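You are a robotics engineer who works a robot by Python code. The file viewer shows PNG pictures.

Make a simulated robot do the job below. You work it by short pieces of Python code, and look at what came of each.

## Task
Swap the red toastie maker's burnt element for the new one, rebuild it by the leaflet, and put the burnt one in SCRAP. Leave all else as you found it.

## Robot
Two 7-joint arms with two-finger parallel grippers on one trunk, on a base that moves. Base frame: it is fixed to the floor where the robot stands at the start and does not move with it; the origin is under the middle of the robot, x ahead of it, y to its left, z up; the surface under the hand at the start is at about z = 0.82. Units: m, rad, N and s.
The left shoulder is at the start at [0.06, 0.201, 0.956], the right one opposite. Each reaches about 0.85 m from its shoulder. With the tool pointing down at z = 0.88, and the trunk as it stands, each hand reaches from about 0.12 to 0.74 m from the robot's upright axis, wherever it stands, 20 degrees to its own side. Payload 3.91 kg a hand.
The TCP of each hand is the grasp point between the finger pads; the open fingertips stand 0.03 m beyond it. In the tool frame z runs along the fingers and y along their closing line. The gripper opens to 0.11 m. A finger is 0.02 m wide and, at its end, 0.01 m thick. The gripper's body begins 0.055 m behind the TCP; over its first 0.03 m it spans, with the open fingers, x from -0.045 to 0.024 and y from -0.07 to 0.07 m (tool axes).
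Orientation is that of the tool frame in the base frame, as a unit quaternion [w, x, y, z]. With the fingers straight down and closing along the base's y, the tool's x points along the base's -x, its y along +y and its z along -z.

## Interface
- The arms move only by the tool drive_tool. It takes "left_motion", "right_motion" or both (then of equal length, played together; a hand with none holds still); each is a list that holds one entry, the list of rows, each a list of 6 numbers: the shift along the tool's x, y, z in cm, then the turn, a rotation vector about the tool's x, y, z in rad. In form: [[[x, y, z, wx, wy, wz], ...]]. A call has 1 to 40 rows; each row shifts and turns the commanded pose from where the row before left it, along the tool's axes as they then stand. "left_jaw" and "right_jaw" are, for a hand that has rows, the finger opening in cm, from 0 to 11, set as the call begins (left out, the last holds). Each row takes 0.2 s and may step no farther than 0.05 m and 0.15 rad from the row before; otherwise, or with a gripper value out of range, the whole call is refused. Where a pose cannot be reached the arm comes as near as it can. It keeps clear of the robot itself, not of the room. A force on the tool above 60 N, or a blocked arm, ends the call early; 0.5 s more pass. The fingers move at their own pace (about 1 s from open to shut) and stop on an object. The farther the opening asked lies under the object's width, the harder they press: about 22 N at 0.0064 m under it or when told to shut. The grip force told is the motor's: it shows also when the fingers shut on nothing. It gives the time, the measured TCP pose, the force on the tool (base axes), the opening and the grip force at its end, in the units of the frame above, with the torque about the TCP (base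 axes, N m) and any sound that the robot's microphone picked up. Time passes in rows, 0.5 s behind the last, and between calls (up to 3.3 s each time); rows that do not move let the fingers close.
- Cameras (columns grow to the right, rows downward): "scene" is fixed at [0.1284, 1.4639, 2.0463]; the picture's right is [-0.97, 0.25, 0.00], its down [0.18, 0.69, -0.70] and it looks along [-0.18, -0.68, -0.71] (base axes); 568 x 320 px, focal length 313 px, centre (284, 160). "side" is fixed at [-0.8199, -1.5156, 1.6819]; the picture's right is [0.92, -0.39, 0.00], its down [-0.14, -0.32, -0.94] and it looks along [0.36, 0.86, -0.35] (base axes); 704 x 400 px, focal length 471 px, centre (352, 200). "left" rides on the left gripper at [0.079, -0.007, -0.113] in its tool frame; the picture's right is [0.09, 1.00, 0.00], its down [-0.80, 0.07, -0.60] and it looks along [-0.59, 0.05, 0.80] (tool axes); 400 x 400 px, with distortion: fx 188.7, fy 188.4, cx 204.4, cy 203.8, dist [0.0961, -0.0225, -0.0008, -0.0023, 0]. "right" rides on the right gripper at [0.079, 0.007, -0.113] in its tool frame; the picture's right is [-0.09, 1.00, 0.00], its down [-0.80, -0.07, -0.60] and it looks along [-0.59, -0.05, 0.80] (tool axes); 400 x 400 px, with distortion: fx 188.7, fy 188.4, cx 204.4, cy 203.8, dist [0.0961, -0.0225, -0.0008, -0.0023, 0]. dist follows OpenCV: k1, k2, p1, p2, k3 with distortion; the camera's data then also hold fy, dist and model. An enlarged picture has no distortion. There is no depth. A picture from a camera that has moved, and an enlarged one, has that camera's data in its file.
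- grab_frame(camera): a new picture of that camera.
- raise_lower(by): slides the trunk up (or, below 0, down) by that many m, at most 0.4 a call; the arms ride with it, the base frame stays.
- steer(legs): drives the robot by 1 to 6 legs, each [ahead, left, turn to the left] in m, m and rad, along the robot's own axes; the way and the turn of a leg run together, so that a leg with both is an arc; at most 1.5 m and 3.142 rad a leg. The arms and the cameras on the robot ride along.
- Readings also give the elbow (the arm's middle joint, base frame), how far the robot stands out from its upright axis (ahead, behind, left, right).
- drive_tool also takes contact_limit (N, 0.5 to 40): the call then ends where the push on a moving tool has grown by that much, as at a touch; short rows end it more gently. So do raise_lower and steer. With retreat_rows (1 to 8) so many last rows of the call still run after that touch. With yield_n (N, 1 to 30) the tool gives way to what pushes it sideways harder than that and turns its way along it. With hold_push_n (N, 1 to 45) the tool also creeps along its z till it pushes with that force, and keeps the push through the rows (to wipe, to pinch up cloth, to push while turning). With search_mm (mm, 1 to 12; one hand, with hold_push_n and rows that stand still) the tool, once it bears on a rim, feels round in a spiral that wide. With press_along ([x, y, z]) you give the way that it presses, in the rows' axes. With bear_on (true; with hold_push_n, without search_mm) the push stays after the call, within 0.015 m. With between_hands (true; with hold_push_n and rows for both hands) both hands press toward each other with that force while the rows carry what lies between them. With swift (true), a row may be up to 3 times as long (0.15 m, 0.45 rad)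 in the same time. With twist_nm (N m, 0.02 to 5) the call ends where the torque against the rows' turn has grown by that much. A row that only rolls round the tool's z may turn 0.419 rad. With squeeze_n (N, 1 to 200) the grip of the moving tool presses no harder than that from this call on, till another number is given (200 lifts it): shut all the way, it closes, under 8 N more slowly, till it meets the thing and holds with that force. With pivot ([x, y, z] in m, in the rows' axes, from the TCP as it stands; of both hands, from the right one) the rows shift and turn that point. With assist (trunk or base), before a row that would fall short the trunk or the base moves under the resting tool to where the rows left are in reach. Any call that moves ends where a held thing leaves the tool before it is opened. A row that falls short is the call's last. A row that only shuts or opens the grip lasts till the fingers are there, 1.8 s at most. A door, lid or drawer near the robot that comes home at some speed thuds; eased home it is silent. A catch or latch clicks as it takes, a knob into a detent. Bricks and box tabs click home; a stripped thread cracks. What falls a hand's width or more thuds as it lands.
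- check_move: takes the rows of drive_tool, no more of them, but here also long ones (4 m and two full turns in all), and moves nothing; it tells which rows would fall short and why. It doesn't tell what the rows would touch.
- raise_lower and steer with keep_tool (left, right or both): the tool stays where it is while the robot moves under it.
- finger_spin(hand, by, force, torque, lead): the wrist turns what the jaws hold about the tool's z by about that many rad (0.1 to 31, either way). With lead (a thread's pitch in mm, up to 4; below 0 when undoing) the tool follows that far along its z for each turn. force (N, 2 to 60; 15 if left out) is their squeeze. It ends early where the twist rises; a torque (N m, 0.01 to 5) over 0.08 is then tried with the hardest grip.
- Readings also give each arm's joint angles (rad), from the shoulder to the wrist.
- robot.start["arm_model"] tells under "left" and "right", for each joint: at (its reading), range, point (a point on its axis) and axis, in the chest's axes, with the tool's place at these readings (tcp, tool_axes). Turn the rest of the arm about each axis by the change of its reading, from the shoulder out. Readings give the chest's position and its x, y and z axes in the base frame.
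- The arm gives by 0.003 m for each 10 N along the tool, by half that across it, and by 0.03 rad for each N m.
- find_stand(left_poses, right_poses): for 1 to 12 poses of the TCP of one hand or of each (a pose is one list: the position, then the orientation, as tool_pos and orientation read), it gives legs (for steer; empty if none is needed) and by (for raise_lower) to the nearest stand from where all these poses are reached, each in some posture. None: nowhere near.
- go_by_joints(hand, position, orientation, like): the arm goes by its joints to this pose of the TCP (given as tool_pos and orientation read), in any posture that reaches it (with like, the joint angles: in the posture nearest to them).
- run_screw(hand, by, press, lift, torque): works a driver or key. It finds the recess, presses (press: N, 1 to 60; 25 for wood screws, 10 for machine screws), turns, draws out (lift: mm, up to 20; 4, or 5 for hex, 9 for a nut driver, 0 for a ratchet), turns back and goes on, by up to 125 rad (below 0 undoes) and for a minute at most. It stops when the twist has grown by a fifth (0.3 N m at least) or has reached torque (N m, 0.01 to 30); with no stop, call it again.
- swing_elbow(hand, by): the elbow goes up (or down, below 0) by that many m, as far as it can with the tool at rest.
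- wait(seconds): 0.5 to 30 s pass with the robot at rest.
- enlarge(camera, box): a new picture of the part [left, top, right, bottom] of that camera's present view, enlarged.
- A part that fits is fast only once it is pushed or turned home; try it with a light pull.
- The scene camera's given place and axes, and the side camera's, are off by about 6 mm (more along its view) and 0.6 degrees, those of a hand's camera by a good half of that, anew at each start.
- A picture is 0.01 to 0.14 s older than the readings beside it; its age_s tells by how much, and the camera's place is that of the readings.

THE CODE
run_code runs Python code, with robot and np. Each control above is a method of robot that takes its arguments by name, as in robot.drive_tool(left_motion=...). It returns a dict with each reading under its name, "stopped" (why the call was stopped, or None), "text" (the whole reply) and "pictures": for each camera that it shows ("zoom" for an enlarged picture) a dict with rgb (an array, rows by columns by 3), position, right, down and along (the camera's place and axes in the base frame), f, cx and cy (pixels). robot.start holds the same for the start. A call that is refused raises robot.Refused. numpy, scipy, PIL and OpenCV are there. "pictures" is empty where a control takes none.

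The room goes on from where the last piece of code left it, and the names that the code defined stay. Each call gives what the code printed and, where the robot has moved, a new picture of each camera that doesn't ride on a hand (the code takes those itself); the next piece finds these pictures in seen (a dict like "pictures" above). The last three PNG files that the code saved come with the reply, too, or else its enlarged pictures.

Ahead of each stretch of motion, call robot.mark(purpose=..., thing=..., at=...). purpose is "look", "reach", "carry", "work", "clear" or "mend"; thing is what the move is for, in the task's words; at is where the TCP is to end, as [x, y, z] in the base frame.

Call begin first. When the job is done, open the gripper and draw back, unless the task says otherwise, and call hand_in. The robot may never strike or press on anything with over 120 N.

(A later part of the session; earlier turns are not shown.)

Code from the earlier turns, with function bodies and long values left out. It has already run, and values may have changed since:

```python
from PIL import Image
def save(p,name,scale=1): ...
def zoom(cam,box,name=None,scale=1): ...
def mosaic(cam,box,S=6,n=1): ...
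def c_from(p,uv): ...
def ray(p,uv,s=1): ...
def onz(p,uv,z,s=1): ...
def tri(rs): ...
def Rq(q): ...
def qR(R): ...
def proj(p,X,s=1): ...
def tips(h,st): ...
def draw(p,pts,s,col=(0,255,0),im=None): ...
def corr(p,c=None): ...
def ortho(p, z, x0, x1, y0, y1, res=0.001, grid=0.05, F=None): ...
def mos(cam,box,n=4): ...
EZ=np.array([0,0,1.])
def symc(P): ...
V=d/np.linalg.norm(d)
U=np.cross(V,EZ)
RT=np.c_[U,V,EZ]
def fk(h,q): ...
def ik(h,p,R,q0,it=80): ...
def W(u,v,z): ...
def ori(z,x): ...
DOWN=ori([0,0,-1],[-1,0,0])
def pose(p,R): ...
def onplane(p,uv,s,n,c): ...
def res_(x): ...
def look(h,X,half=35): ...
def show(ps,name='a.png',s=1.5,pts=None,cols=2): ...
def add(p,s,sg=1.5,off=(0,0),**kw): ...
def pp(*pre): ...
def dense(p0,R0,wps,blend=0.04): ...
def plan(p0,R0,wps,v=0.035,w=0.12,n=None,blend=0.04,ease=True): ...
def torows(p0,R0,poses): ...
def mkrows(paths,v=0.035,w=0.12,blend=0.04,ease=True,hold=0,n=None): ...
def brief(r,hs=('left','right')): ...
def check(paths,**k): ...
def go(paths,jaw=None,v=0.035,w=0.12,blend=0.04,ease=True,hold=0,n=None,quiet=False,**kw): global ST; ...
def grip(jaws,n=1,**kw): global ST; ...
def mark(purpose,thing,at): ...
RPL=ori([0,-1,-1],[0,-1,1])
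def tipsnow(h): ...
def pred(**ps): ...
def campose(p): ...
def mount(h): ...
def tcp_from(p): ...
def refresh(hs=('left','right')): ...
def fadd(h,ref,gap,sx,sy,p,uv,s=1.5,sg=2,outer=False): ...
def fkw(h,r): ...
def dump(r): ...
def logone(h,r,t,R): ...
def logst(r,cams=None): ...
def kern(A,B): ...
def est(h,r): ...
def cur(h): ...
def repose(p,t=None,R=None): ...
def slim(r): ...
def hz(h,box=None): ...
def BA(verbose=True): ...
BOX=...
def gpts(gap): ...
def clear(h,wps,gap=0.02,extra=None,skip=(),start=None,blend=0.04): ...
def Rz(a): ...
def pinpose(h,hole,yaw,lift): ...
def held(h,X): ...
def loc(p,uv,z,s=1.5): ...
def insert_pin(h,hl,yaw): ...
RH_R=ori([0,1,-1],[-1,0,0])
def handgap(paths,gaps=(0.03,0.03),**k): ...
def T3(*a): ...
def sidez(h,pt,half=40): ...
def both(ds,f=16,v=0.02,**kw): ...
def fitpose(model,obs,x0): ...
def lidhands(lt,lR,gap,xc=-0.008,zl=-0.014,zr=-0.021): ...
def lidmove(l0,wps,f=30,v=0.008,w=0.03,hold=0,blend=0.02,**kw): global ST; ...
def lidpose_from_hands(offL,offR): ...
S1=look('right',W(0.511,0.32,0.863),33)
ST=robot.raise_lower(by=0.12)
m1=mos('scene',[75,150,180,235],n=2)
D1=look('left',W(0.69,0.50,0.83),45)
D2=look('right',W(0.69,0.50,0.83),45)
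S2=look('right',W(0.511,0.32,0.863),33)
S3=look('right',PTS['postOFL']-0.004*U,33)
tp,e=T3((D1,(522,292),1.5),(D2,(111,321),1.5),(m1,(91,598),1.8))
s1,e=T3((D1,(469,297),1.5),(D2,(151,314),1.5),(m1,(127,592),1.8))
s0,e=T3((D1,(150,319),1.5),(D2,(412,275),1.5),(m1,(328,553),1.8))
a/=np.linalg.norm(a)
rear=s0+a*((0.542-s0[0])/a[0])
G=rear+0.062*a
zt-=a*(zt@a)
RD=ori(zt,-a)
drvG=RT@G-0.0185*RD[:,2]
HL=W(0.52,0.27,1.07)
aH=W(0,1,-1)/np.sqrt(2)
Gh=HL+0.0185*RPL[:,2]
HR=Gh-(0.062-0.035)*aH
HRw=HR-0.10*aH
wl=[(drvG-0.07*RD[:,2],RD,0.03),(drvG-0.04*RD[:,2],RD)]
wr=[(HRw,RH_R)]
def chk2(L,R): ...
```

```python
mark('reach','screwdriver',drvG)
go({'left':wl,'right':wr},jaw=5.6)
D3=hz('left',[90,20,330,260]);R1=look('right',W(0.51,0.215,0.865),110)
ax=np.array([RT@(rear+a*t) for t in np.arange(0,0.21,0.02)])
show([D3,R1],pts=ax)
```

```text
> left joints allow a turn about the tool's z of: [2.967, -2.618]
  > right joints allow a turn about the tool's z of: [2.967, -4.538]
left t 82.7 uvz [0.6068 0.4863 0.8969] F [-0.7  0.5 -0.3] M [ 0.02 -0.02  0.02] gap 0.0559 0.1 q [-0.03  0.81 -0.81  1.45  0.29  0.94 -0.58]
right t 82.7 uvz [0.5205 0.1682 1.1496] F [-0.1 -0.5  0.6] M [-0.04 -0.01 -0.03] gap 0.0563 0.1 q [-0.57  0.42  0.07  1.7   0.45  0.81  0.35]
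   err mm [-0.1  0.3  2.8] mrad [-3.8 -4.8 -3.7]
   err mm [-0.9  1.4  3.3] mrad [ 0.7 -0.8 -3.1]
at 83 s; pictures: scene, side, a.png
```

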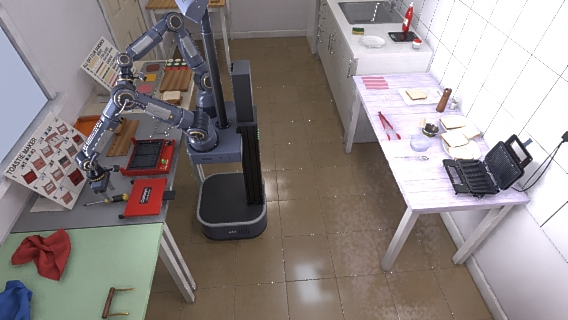

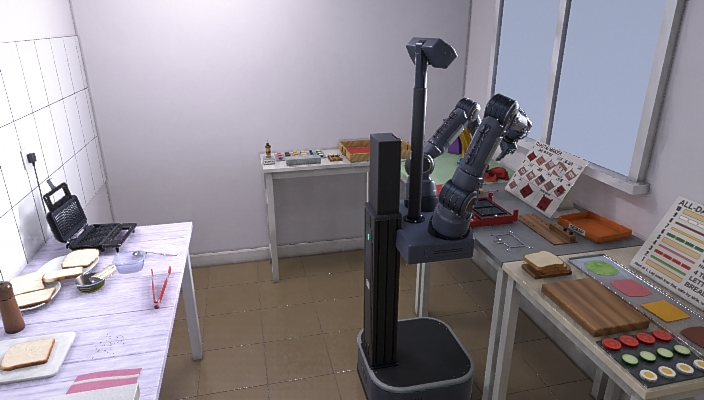

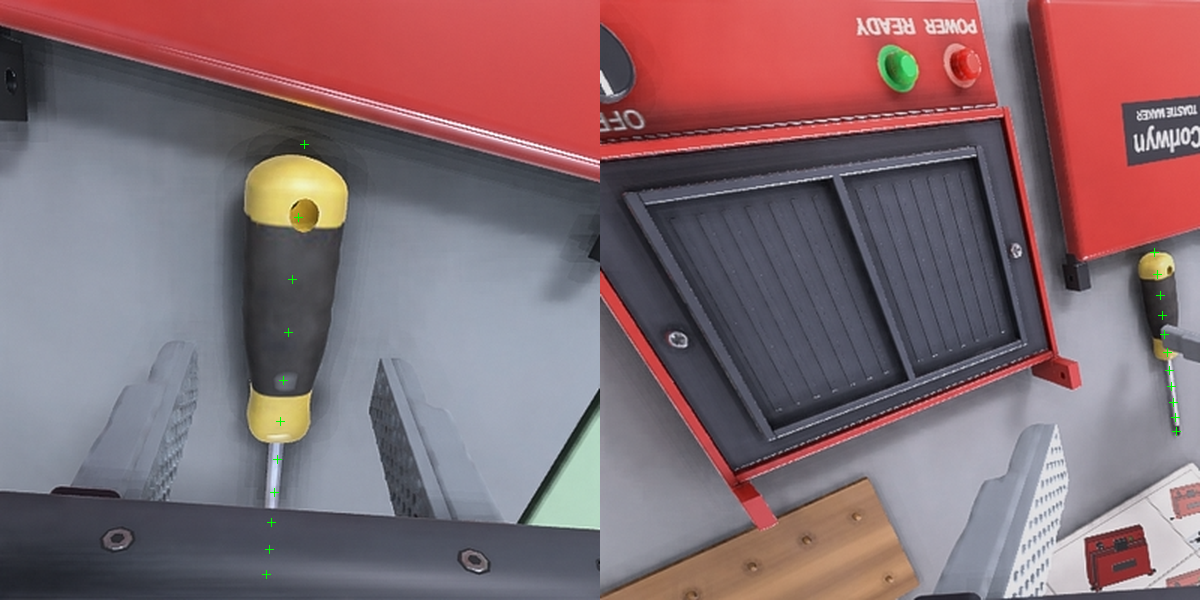

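```python
rr=loc(D3,(299,156),0.839)@RT;ss=loc(D3,(276,445),0.8323)@RT;print(rr,ss)
a=tp-rr;LD=np.linalg.norm(a);a/=LD;rear=rr;print(a,LD)
DRV0=dict(tip=tp.copy(),a=a.copy(),rear=rear.copy())
G=rear+0.062*a
zt=np.array([0,0,-1.]);zt-=a*(zt@a);RD=ori(zt,-a)
drvG=RT@G-0.0185*RD[:,2]
go({'left':[(drvG,RD)]},v=0.015)
D4=hz('left',[90,20,330,260])
grip({'left':0},squeeze_n=200)
DRVST=slim(ST)
D5=hz('left',[90,20,330,260])
ax=np.array([RT@(rear+a*t) for t in np.arange(0,0.21,0.02)])
show([D4,D5],pts=ax)
```

```text
[0.5452 0.4781 0.839 ] [0.6533 0.4925 0.8323]
[ 0.9889  0.1342 -0.0639] 0.20552951424961444
  > left joints allow a turn about the tool's z of: [3.142, -2.618]
left t 84.0 uvz [0.6068 0.487  0.8537] F [ 0.8 -0.4 -0.2] M [-0.    0.01  0.04] gap 0.0559 0.0 q [ 0.01  0.89 -0.79  1.46  0.35  0.86 -0.6 ]
   err mm [-1.1  0.7 -0.4] mrad [ 2.8 -2.  -4.1]
  > left_mean force: [0.07, 0.07, -0.08]
  > right_mean force: [0.09, -0.32, 0.38]
  > left joints allow a turn about the tool's z of: [3.142, -2.618]
left t 85.3 uvz [0.6069 0.4872 0.8538] F [ 0.1 -0.6  0. ] M [ 0.02 -0.02  0.02] gap 0.0323 21.8 q [ 0.01  0.89 -0.79  1.45  0.35  0.86 -0.6 ]
at 85 s; pictures: scene, side, a.png
```

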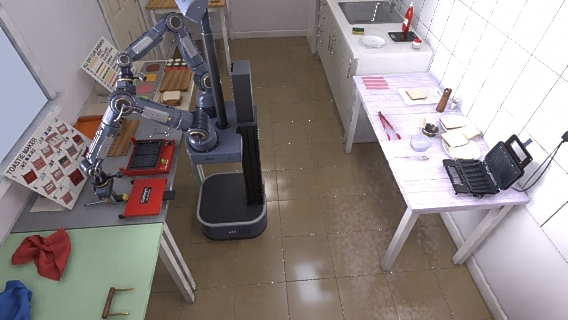

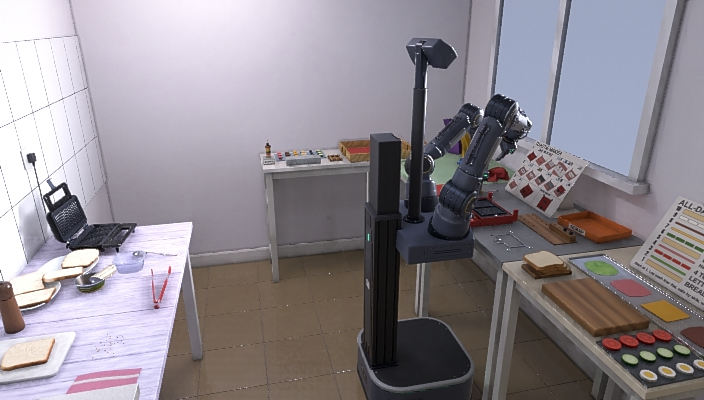

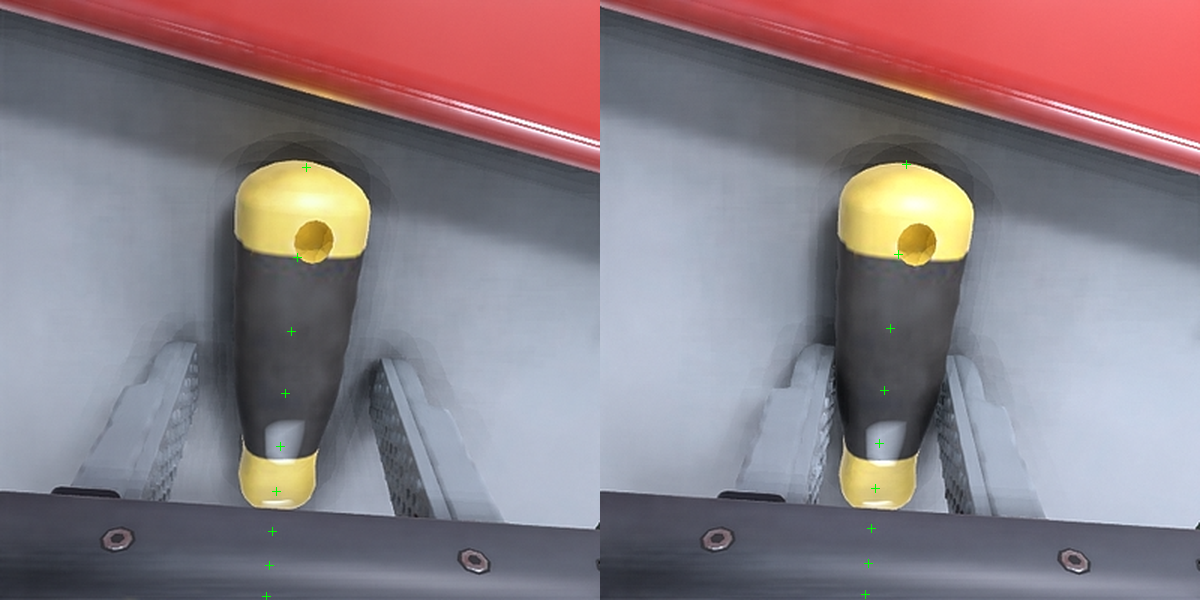

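```python
t,R=cur('left')
dL={'rear':(RT@rear-t)@R,'tip':(RT@tp-t)@R};print(dL)
dpts=np.array([dL['rear']+(dL['tip']-dL['rear'])*s for s in np.linspace(0,1,8)])
wl=[(t+EZ*0.09,R,0.05),(HL+V*0.03-EZ*0.02,RPL,0.02),(HL,RPL)]
clear('left',wl,0.033,dpts);handgap({'left':wl},(0.033,0.056))
pr_,Rr_=cur('right');P,r_=gpts(0.056)
print('handle-right gap',min((np.linalg.norm((p+dpts@R_.T)[:,None]-(pr_+P@Rr_.T)[None],axis=2)-r_).min() for p,R_ in plan(t,R,wl,0.01,0.04)))
mark('carry','screwdriver',HL)
go({'left':wl})
H1=hz('left',[90,20,330,260]);H2=hz('right',[90,60,330,300])
hp=held('left',dpts);show([H1,H2],pts=hp)
m1=look('scene',hp[4],30);m2=look('side',hp[4],30)
show([m1,m2],'b.png',s=1.7,pts=hp)
```

```text
{'rear': array([ 0.0616, -0.001 ,  0.0188]), 'tip': array([-0.144 , -0.0012,  0.0191])}
left clear mm {('fing', 'table'): 5, ('held', 'table'): 8, ('held', 'lid'): 13}
hand gap mm [238, 232, 224, 217, 218, 203, 187, 172, 158, 146, 134, 124, 114, 106, 99, 93, 87, 74, 70]
handle-right gap 0.04362118178467063
  > left joints allow a turn about the tool's z of: [4.014, -2.443]
left t 89.5 uvz [0.5203 0.2682 1.0682] F [-0.5 -0.2 -0.9] M [-0.03  0.02 -0.06] gap 0.0323 22.0 q [-0.61  0.39 -1.14  1.86  0.73  1.43  0.81]
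   err mm [ 1.8 -1.6 -1.3] mrad [ 2.7 -1.3 -3.2]
at 90 s; pictures: scene, side, a.png, b.png
```

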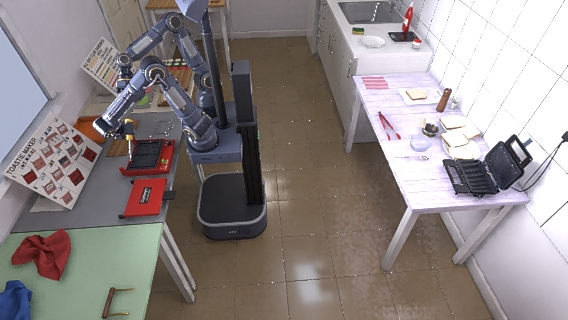

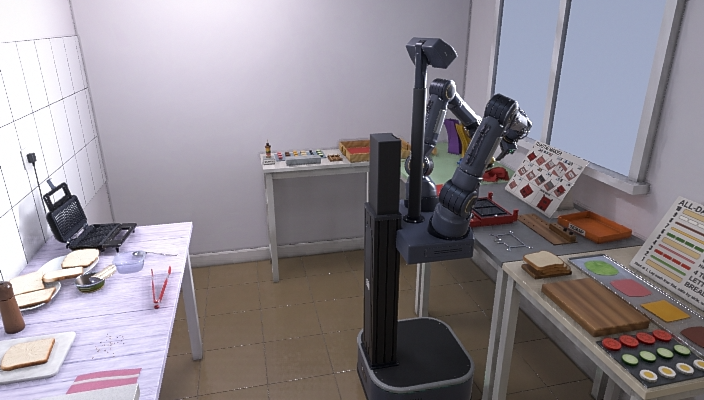

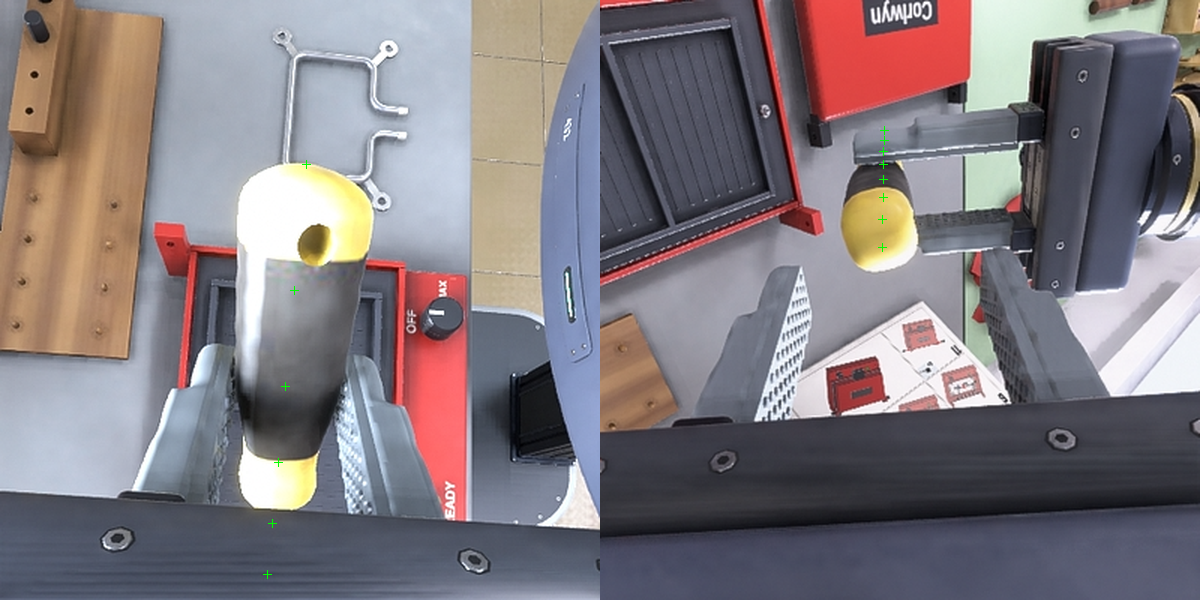

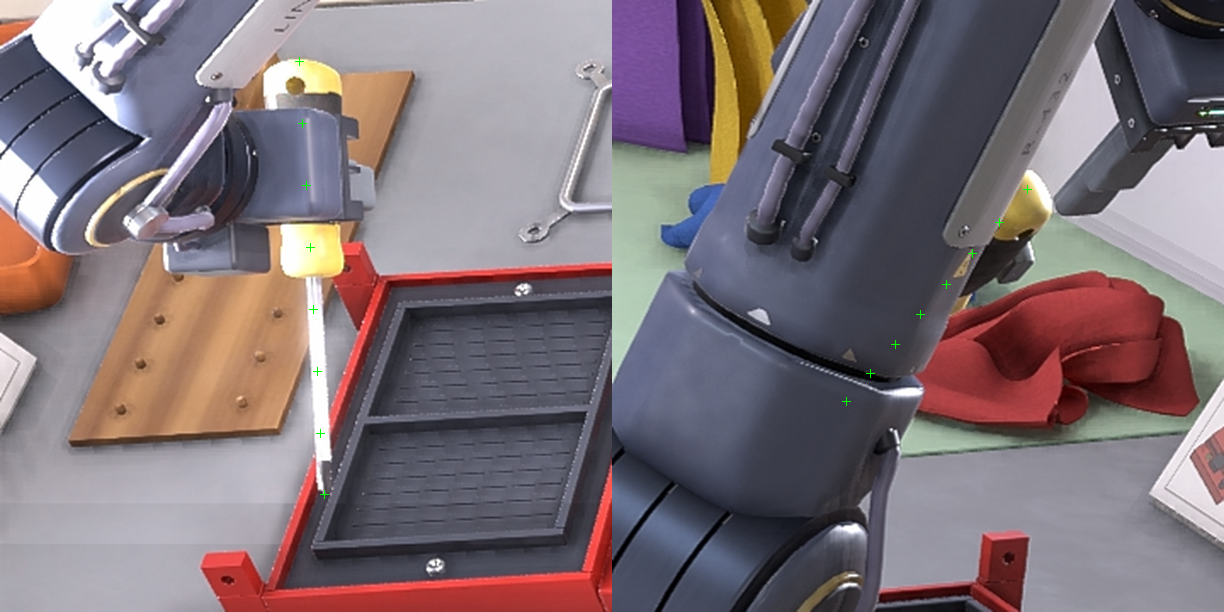

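```python
dL['rear'][1]=-0.0002;dL['tip'][1]=-0.0004;dL['rear'][2]+=0.0005
rW,tW=held('left',[dL['rear'],dL['tip']]);aW=(tW-rW)/np.linalg.norm(tW-rW)
RHr=ori(aW@RT,[-1,0,0]);HR=rW+0.035*aW
mark('reach','screwdriver handle',HR)
go({'right':[(HR-0.07*aW,RHr,0.01),(HR,RHr)]},v=0.022)
H1=hz('left',[90,20,330,260]);H2=hz('right',[110,80,300,270])
hp=np.vstack([held('right',[[0,0,z] for z in np.arange(-0.035,0.18,0.02)]),tipsnow('right')]);show([H1,H2],pts=hp)
```

```text
> right joints allow a turn about the tool's z of: [3.142, -4.538]
right t 91.3 uvz [0.5207 0.2349 1.0731] F [ 0.2 -0.1  0.6] M [ 0.01 -0.02 -0.01] gap 0.0563 0.0 q [-0.6   0.65  0.13  1.7   0.5   0.56  0.28]
   err mm [-1.1 -0.9 -0.9] mrad [ 0.3 -6.3  3.8]
at 91 s; pictures: scene, side, a.png
```

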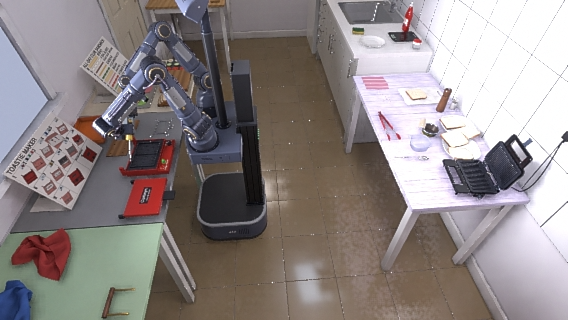

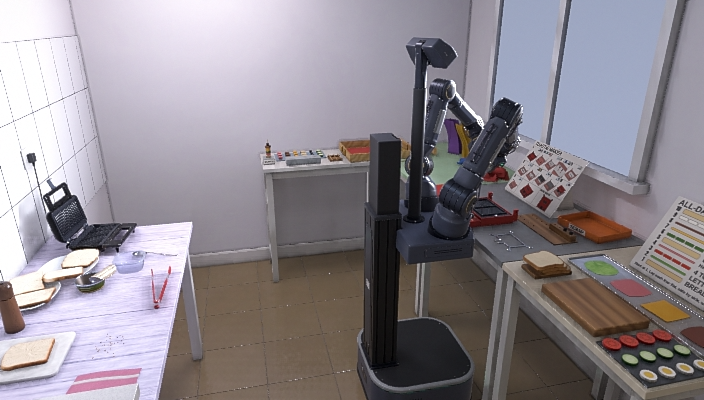

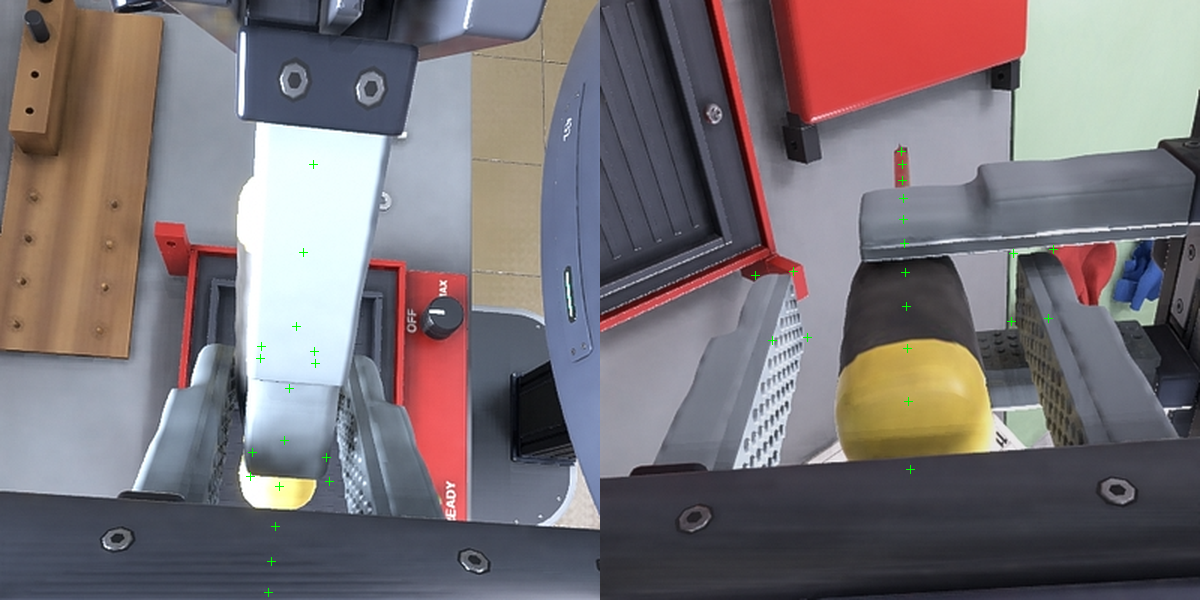

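```python
go({'right':[(HR+U*0.0003,RHr)]},n=1,hold=4,jaw=0,squeeze_n=200)
HST=slim(ST);brief(ST,['left'])
mark('clear','screwdriver',HL-0.08*RPL[:,2])
grip({'left':5.6})
H2=hz('right',[110,80,300,270]);H1=hz('left',[90,20,330,260])
hp=np.vstack([held('right',[[0,0,z] for z in np.arange(-0.035,0.18,0.02)])]);show([H1,H2],pts=hp);brief(ST,['right'])
```

```text
> left_mean force: [-0.12, 0.57, -0.86]
  > right_mean force: [-0.12, -0.52, 0.3]
  > right joints allow a turn about the tool's z of: [3.142, -4.538]
right t 92.5 uvz [0.5229 0.2353 1.0746] F [-0.7 -0.3  1.4] M [ 0.   -0.01  0.  ] gap 0.0291 21.7 q [-0.6   0.65  0.12  1.7   0.5   0.57  0.3 ]
   err mm [ 0.3 -0.4  0.7] mrad [ 1.1  3.8 -5.9]
  > left_mean force: [-0.12, 0.57, -0.86]
  > right_mean force: [-0.12, -0.52, 0.3]
  > right joints allow a turn about the tool's z of: [3.142, -4.538]
left t 92.5 uvz [0.5214 0.2692 1.0687] F [-0.5  0.4 -1.2] M [ 0.03 -0.04  0.  ] gap 0.0323 22.0 q [-0.61  0.39 -1.14  1.86  0.73  1.43  0.81]
  > left_mean force: [0.16, 0.13, -0.73]
  > right_mean force: [-0.06, -0.56, 0.18]
  > left joints allow a turn about the tool's z of: [4.014, -2.443]
left t 93.3 uvz [0.5215 0.269  1.0689] F [1.  0.2 0.8] M [ 0.01  0.01 -0.02] gap 0.0563 0.1 q [-0.61  0.39 -1.13  1.86  0.73  1.43  0.81]
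  > left_mean force: [0.16, 0.13, -0.73]
  > right_mean force: [-0.06, -0.56, 0.18]
  > left joints allow a turn about the tool's z of: [4.014, -2.443]
right t 93.3 uvz [0.5225 0.2364 1.0734] F [-0.6 -0.5 -0.2] M [-0.01 -0.01  0.  ] gap 0.0291 22.3 q [-0.6   0.65  0.12  1.7   0.5   0.57  0.3 ]
at 93 s; pictures: scene, side, a.png
```

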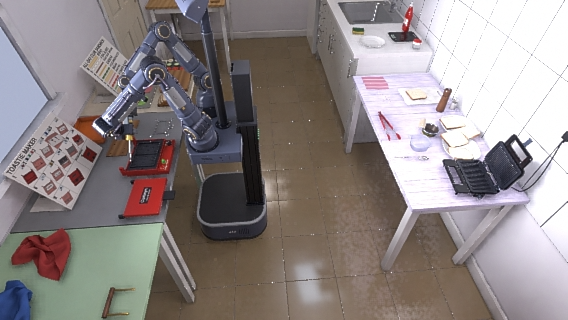

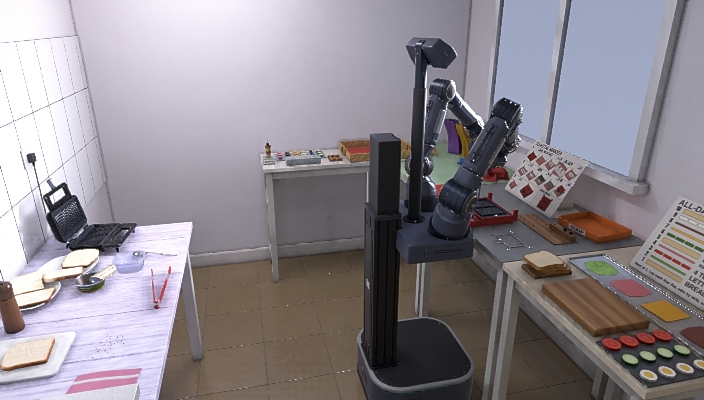

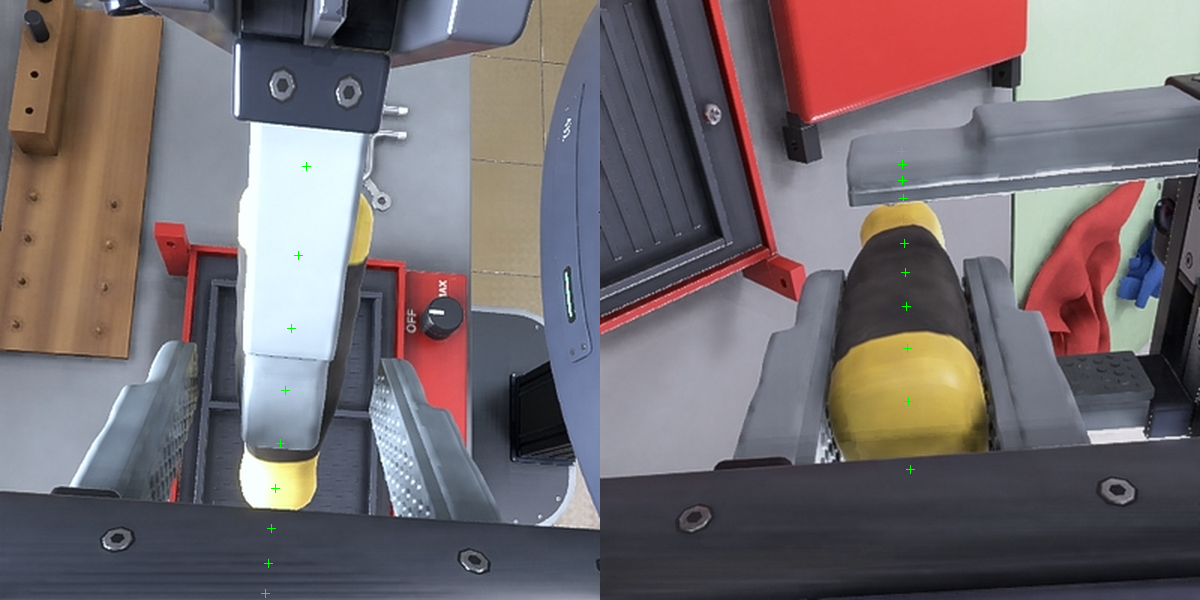

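```python
TIP=np.array([0,0,LD-0.035]);scrL=W(0.5097,0.3195,0.862)
tl,Rl=cur('left');tr,Rr=cur('right')
waitL=W(0.52,0.55,1.02)
go({'left':[(tl-0.055*Rl[:,2],Rl)]},quiet=True)
wl=[(W(0.52,0.45,1.11),RPL,0.08),(waitL,RPL)]
hovS=scrL+EZ*(TIP[2]+0.014)
wr=[(hovS+EZ*0.03-V*0.015,DOWN,0.015),(hovS,DOWN)]
drv=np.array([[0,0,z] for z in np.linspace(0.03,TIP[2],6)])
clear('right',wr,0.03,drv);handgap({'left':wl,'right':wr},(0.056,0.03));check({'left':wl,'right':wr})
```

```text
right clear mm {('held', 'tub'): 6}
hand gap mm [31, 46, 67, 89, 110, 127, 143, 155, 160, 163]
{'left': 10, 'right': 10}
every row is in reach
at 95 s; pictures: scene, side
```

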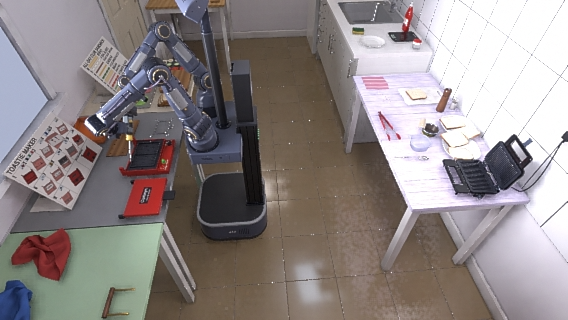

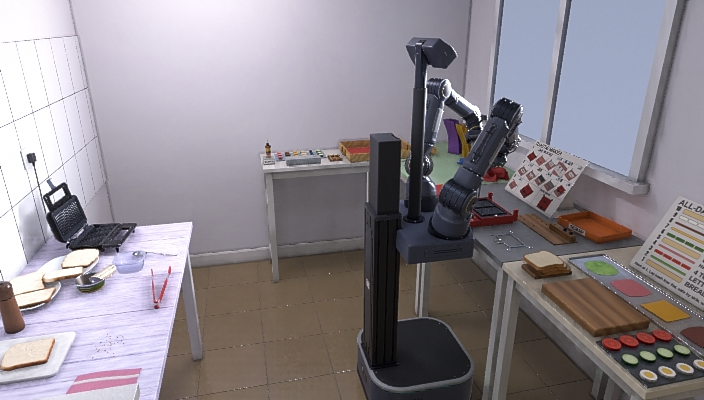

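```python
mark('carry','screwdriver to the left screw',hovS)
go({'left':wl,'right':wr},n=13)
def tiplook(scr):
    X=scr+EZ*0.008
    E1=look('left',X,33);E2=look('right',X,33);E3=look('scene',X,12)
    pts=np.vstack([held('right',[TIP,TIP-[0,0,0.03]]),[scr]])
    show([E1,E2],pts=pts);show([E3],'b.png',s=4,pts=pts)
    for p,s in((E1,1.5),(E2,1.5),(E3,4)): print(proj(corr(p),pts,s).round().tolist())
    return E1,E2,E3
E1,E2,E3=tiplook(scrL)
```

```text
> left joints allow a turn about the tool's z of: [3.665, -2.618]
  > right joints allow a turn about the tool's z of: [2.269, -4.189]
left t 97.9 uvz [0.5183 0.5505 1.0181] F [ 0.5  1.  -0.3] M [-0.    0.01  0.03] gap 0.0563 0.0 q [ 0.42  0.74 -0.88  1.11  0.72  1.92  0.42]
right t 97.9 uvz [0.5097 0.3205 1.0458] F [ 0.6 -0.2 -0.2] M [-0.02 -0.01  0.  ] gap 0.0291 21.9 q [-1.11  1.16 -0.26  0.86  0.04  1.43  0.95]
   err mm [-1.   0.2 -1.7] mrad [-1.7  1.5  4.4]
   err mm [-1.1  1.   0.4] mrad [-3.   1.   5.5]
[[311.0, 267.0], [333.0, 113.0], [295.0, 329.0]]
[[303.0, 298.0], [305.0, 356.0], [301.0, 281.0]]
[[288.0, 280.0], [241.0, 182.0], [304.0, 324.0]]
at 98 s; pictures: scene, side, a.png, b.png
```

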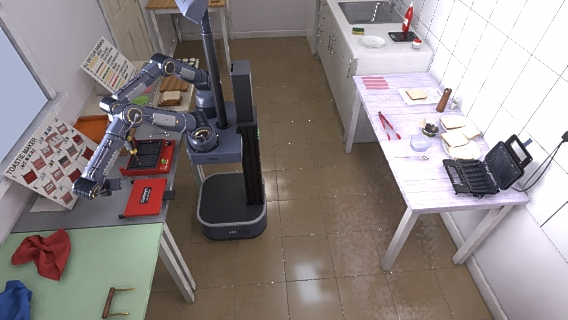

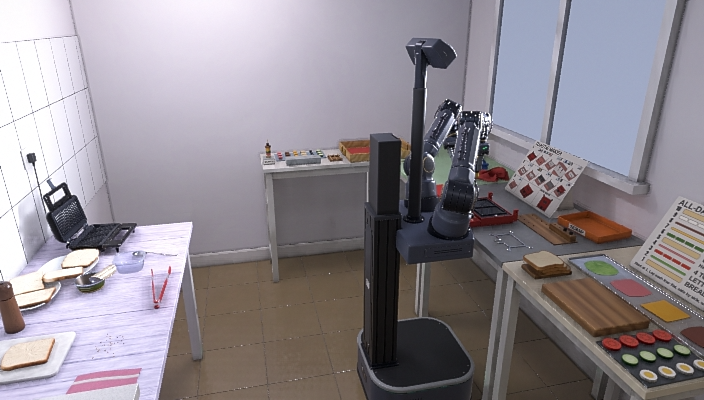

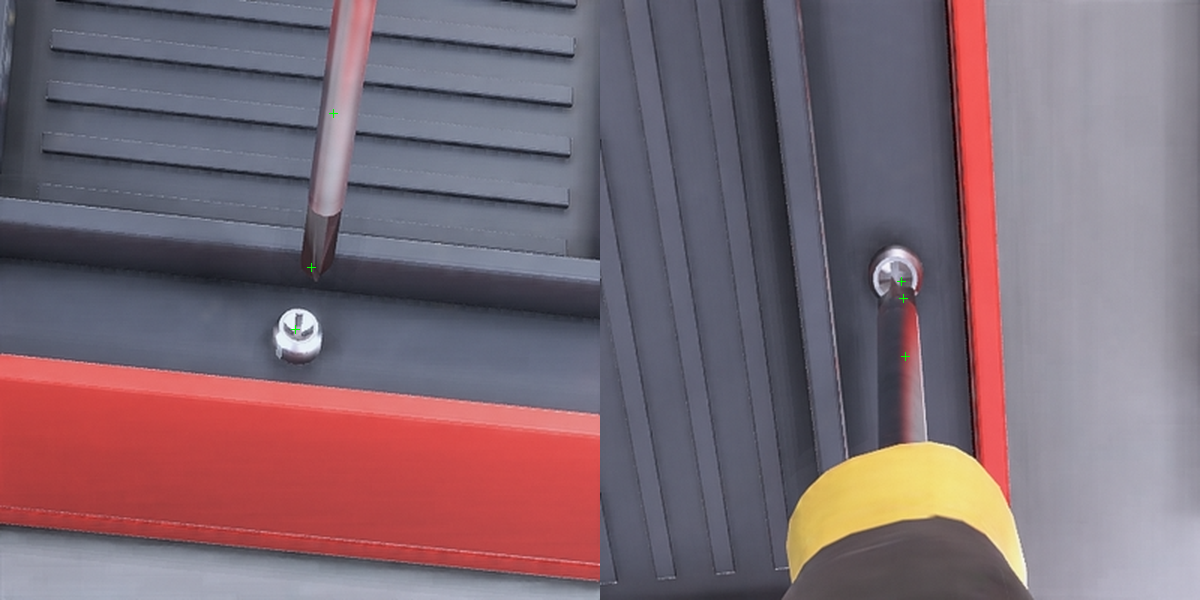

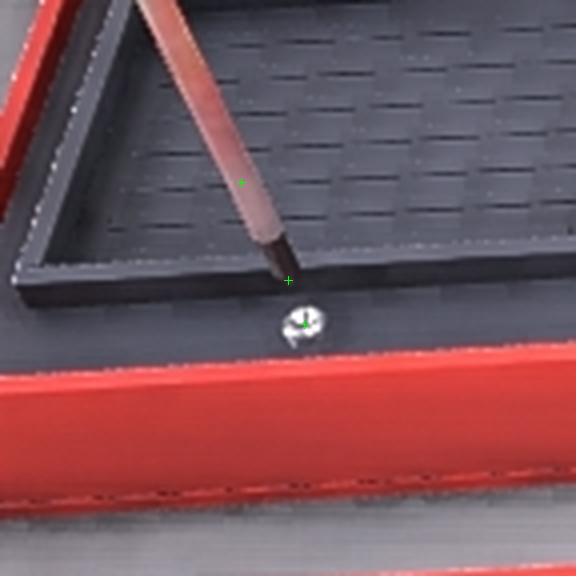

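```python
tq,e1=T3((E1,(315,281),1.5),(E2,(297,281),1.5));sq,e2=T3((E1,(299,323),1.5),(E2,(295,277),1.5));print(tq,e1,sq,e2,tq-sq)
t,R=cur('right');print('tip in tool',(RT@tq-t)@R)
```

```text
[0.5071 0.319  0.8724] [np.float64(0.2), np.float64(0.2)] [0.509  0.3186 0.8623] [np.float64(0.1), np.float64(0.1)] [-0.0019  0.0004  0.0101]
tip in tool [ 0.0013 -0.0009  0.1745]
at 98 s; pictures: none, as the robot has not moved
```

```python
TIP=np.array([0.0013,-0.0009,0.1745]);scrL=RT@sq
mark('work','left plate screw',t+RT@(sq-tq))
go({'right':[(t+RT@(sq-tq)+EZ*0.005,DOWN)]},v=0.005)
ST=robot.run_screw(hand='right',by=-25,press=10,lift=4);brief(ST,['right']);print(ST['text'][:300])
E1,E2,E3=tiplook(scrL)
```

```text
> right joints allow a turn about the tool's z of: [2.269, -4.189]
right t 99.1 uvz [0.5109 0.3213 1.0412] F [-0.5  0.1  1. ] M [ 0.02 -0.03  0.  ] gap 0.0291 22.4 q [-1.11  1.17 -0.26  0.86  0.04  1.42  0.95]
   err mm [-0.4  0.5  0.6] mrad [-3.9  1.1  5.5]
  > turned: -1.763
right t 159.1 uvz [0.5087 0.319  1.0378] F [ 0.2  0.6 -1.3] M [ 0.01 -0.01 -0.01] gap 0.0291 21.8 q [-0.81  1.2   0.48  0.88 -0.61  1.5  -2.5 ]
t: 159.1
left_tool_pos: [0.6061, 0.452, 1.0183]
left_orientation: [-0.294, -0.595, 0.706, -0.246]
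left_ft_force: [0.4, 0.4, 0.1]
left_moment: [0.05, 0.0, 0.01]
left_finger_gap: 0.0563
left_finger_force: 0.2
left_joint angles: [0.419, 0.735, -0.883, 1.108, 0.721, 1.922, 0.419]
left_elbow: [0.4675, 0.
[[301.0, 321.0], [320.0, 179.0], [295.0, 329.0]]
[[298.0, 290.0], [299.0, 347.0], [299.0, 281.0]]
[[311.0, 313.0], [263.0, 218.0], [308.0, 320.0]]
at 159 s; pictures: scene, side, a.png, b.png
```

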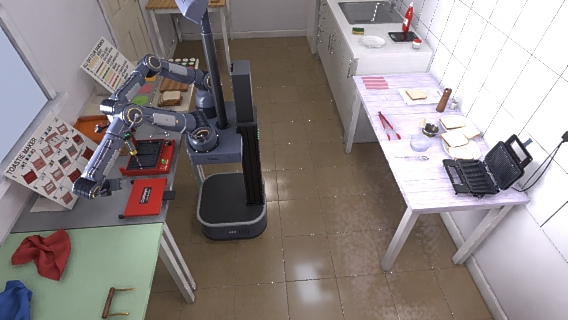

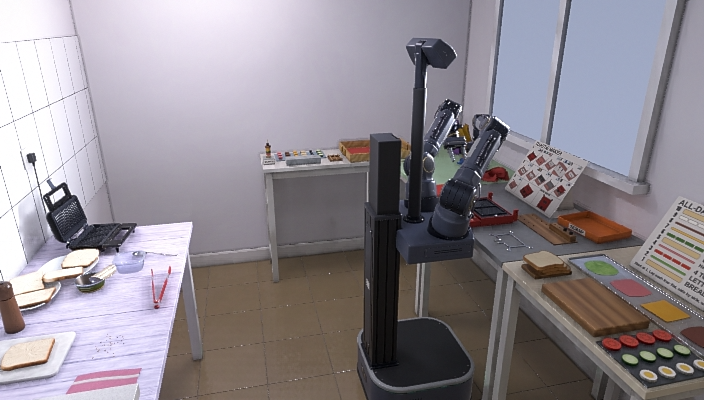

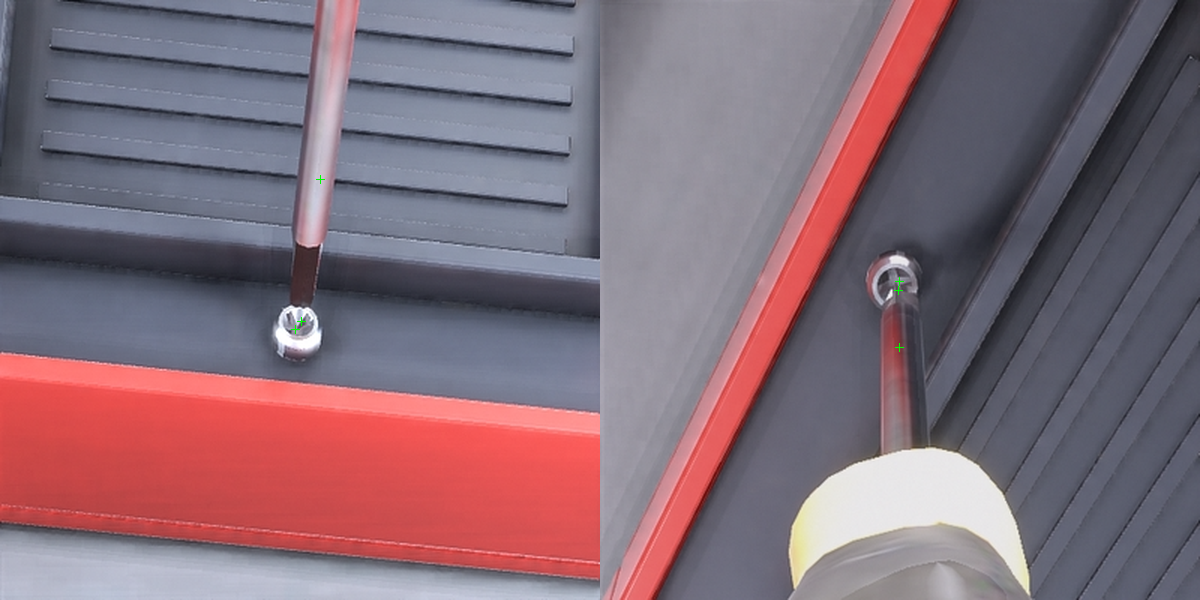

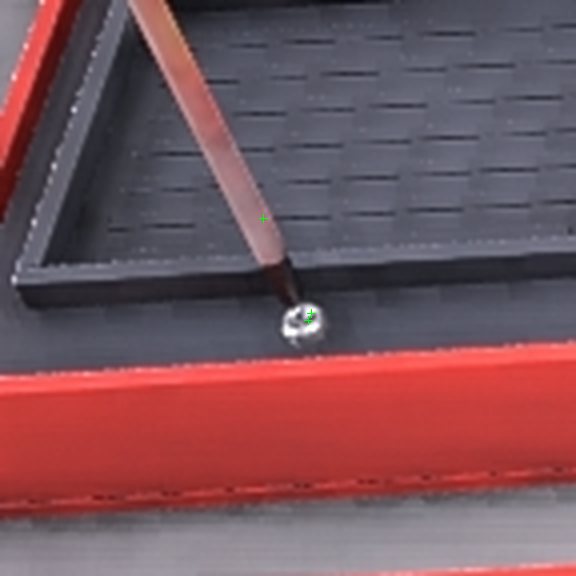

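```python
print(ST['text']);print(ST['stopped'],ST['turned'])
t,R=cur('right');print(t@RT,R@RT if False else (R.T@RT).round(3))
tq,e1=T3((E1,(301,322),1.5),(E2,(297,288),1.5));sq,e2=T3((E1,(298,320),1.5),(E2,(295,285),1.5));print(tq,e1,sq,e2)
```

```text
t: 159.1
left_tool_pos: [0.6061, 0.452, 1.0183]
left_orientation: [-0.294, -0.595, 0.706, -0.246]
left_ft_force: [0.4, 0.4, 0.1]
left_moment: [0.05, 0.0, 0.01]
left_finger_gap: 0.0563
left_finger_force: 0.2
left_joint angles: [0.419, 0.735, -0.883, 1.108, 0.721, 1.922, 0.419]
left_elbow: [0.4675, 0.3504, 1.2774]
right_tool_pos: [0.5564, 0.2258, 1.0378]
right_orientation: [0.004, 0.977, 0.211, -0.004]
right_ft_force: [0.3, 0.6, -1.3]
right_moment: [0.01, -0.01, -0.01]
right_finger_gap: 0.0291
right_finger_force: 21.8
right_joint angles: [-0.813, 1.196, 0.48, 0.878, -0.609, 1.497, -2.505]
right_elbow: [0.405, -0.0455, 1.2691]
trunk travel left (down, up): [-0.519, 0.071]
robot x, y, heading: [0.1389, 0.0306, -0.177]
stands out: [0.473, 0.287, 0.703, 0.297]
chest position: [0.1398, 0.0318, 1.0759]
chest axes: [[0.9843, -0.1763, -0.002], [0.1763, 0.9843, -0.002], [0.0023, 0.0017, 1.0]]
turned: -1.763
None -1.763
[0.5084 0.3186 1.0385] [[ 0.825  0.566 -0.01 ]
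 [ 0.566 -0.825  0.006]
 [-0.005 -0.011 -1.   ]]
[0.5082 0.3185 0.8639] [np.float64(0.1), np.float64(0.1)] [0.5087 0.3192 0.8651] [np.float64(0.0), np.float64(0.0)]
at 159 s; pictures: none, as the robot has not moved
```

```python
ST=robot.run_screw(hand='right',by=-40,press=10,lift=4);brief(ST,['right'])
E1,E2,E3=tiplook(scrL)
```

```text
> turned: -19.024
right t 206.6 uvz [0.5092 0.3186 1.0396] F [-0.4  0.1 -0.6] M [-0.    0.01  0.03] gap 0.0291 21.2 q [-0.8   1.19  0.51  0.88 -0.63  1.5  -2.22]
[[298.0, 314.0], [318.0, 170.0], [295.0, 329.0]]
[[297.0, 287.0], [298.0, 344.0], [300.0, 281.0]]
[[302.0, 310.0], [256.0, 213.0], [308.0, 320.0]]
at 207 s; pictures: scene, side, a.png, b.png
```

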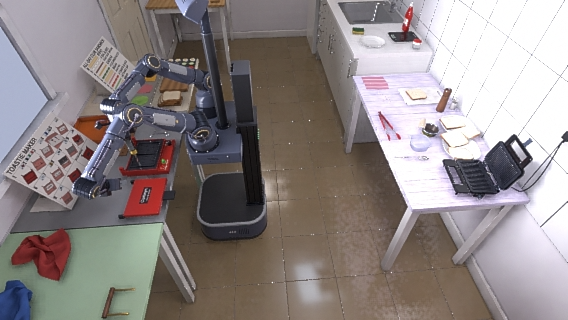

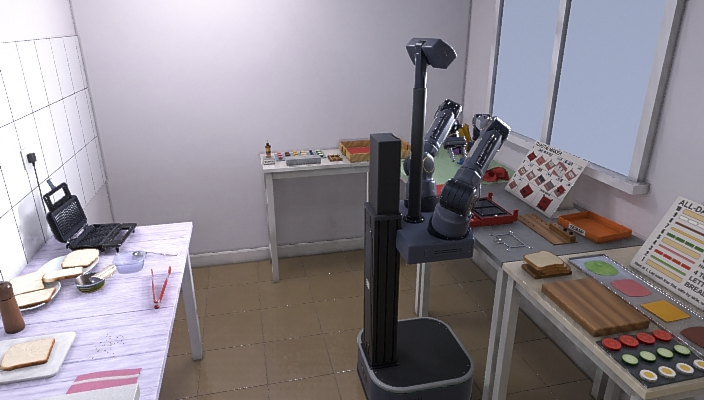

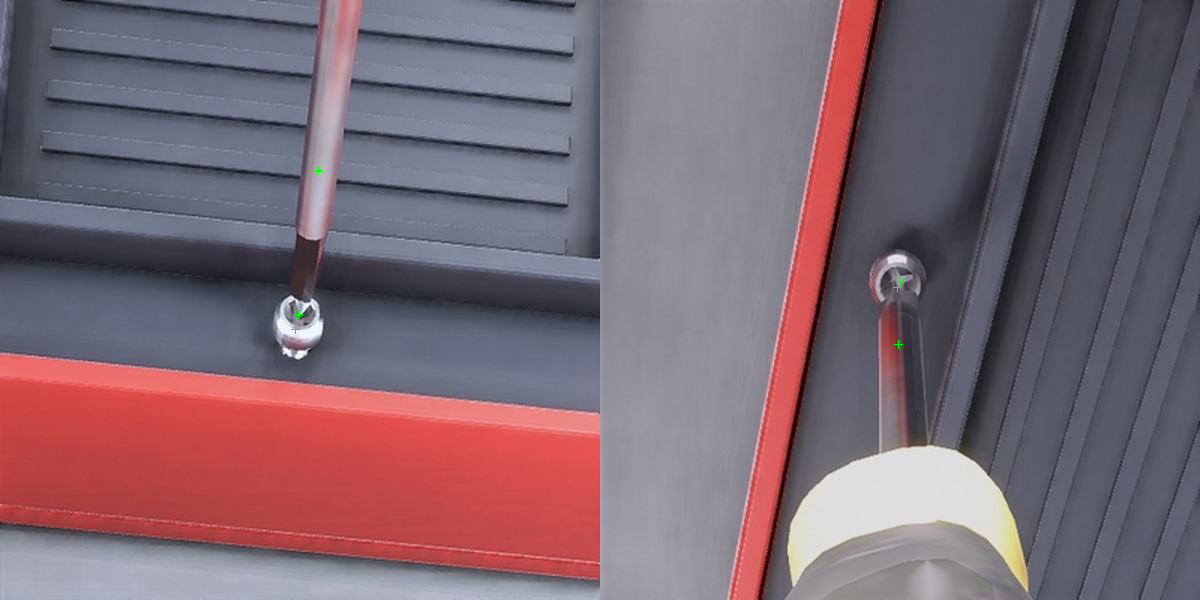

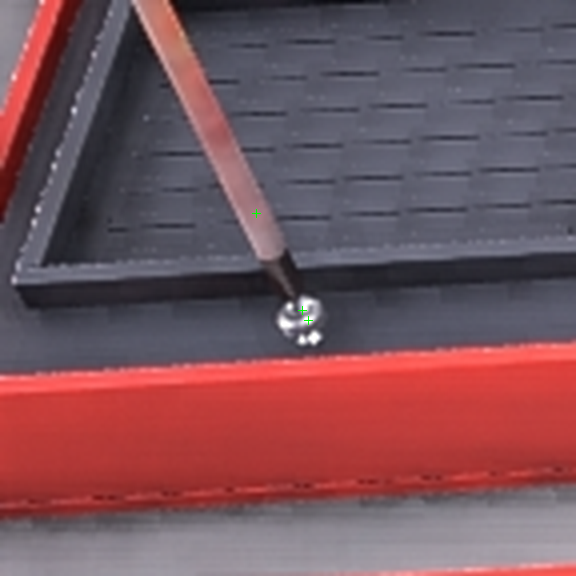

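```python
ST=robot.run_screw(hand='right',by=-20,press=10,lift=4);brief(ST,['right'])
E1,E2,E3=tiplook(scrL)
```

```text
STOPPED: the grip bears no more twist
  > turned: -9.617
right t 237.9 uvz [0.5089 0.3184 1.0341] F [ 0.4 -1.  -0.7] M [-0.05 -0.08 -0.03] gap 0.0303 22.2 q [-1.13  1.16 -0.3   0.91  0.08  1.38  1.92]
[[299.0, 344.0], [320.0, 205.0], [295.0, 329.0]]
[[297.0, 268.0], [298.0, 324.0], [299.0, 280.0]]
[[315.0, 330.0], [271.0, 234.0], [308.0, 320.0]]
at 238 s; pictures: scene, side, a.png, b.png
```

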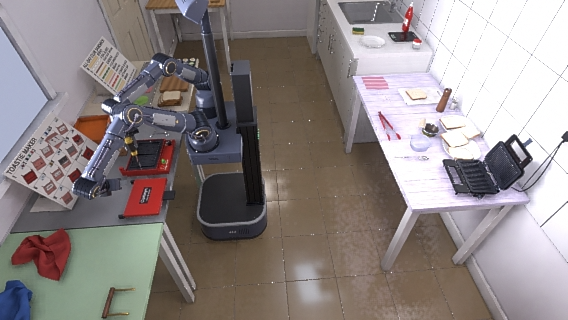

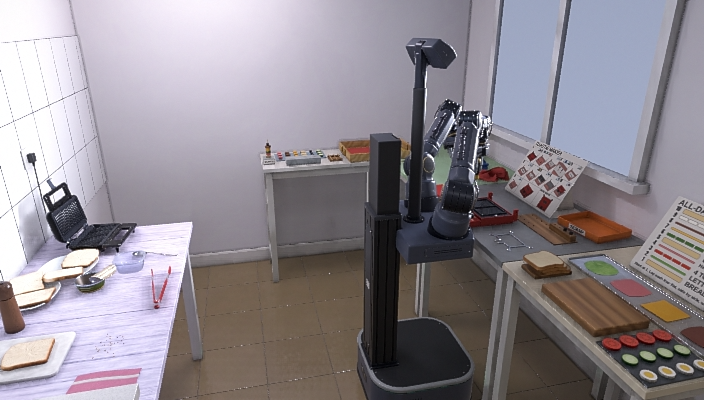

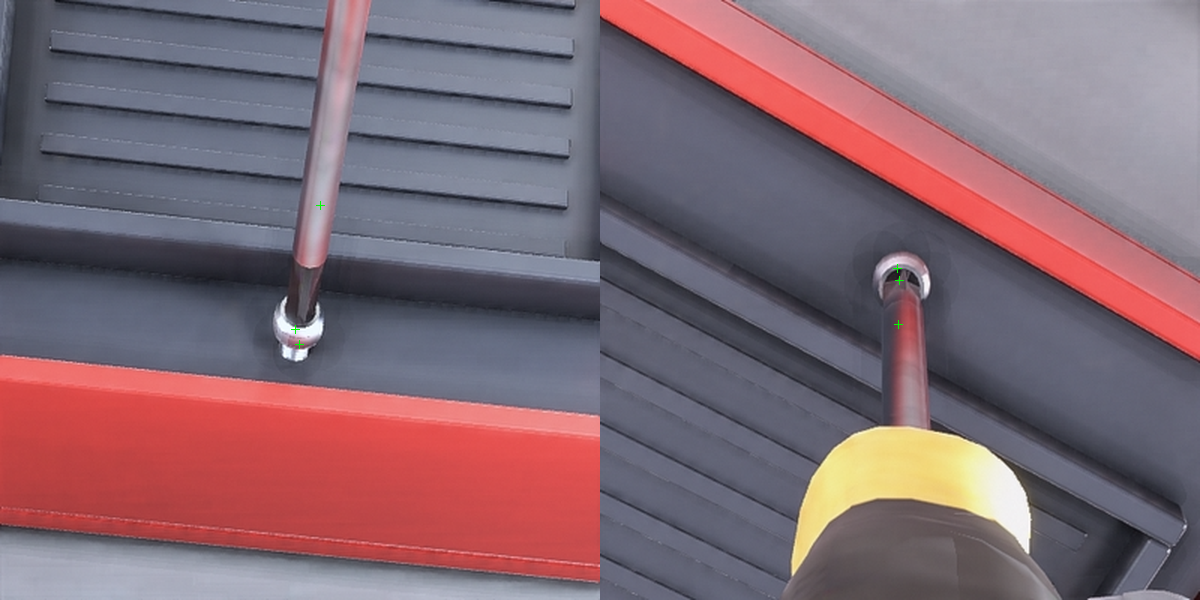

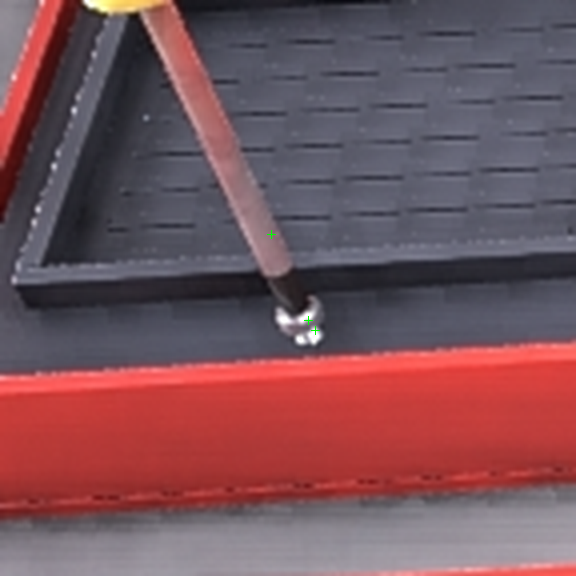

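```python
t,R=cur('right')
mark('clear','left plate screw',t+EZ*0.02)
go({'right':[(t+EZ*0.022,None)]},v=0.008)
E1,E2,E3=tiplook(scrL)
c=E1['rgb'][150:270,140:260];c2=E2['rgb'][120:240,140:260]
Image.fromarray(np.hstack([c,c2])).resize((1200,600),Image.BICUBIC).save('b.png')
```

```text
> right joints allow a turn about the tool's z of: [1.222, -5.236]
right t 239.0 uvz [0.5079 0.3184 1.0552] F [ 0.5 -0.2 -0.2] M [0.01 0.01 0.02] gap 0.0303 21.6 q [-1.13  1.14 -0.3   0.87  0.08  1.43  1.92]
   err mm [-0.2 -0.2 -0.3] mrad 
[[316.0, 247.0], [341.0, 86.0], [295.0, 329.0]]
[[296.0, 302.0], [297.0, 359.0], [300.0, 281.0]]
[[285.0, 262.0], [239.0, 163.0], [308.0, 320.0]]
at 239 s; pictures: scene, side, a.png, b.png
```

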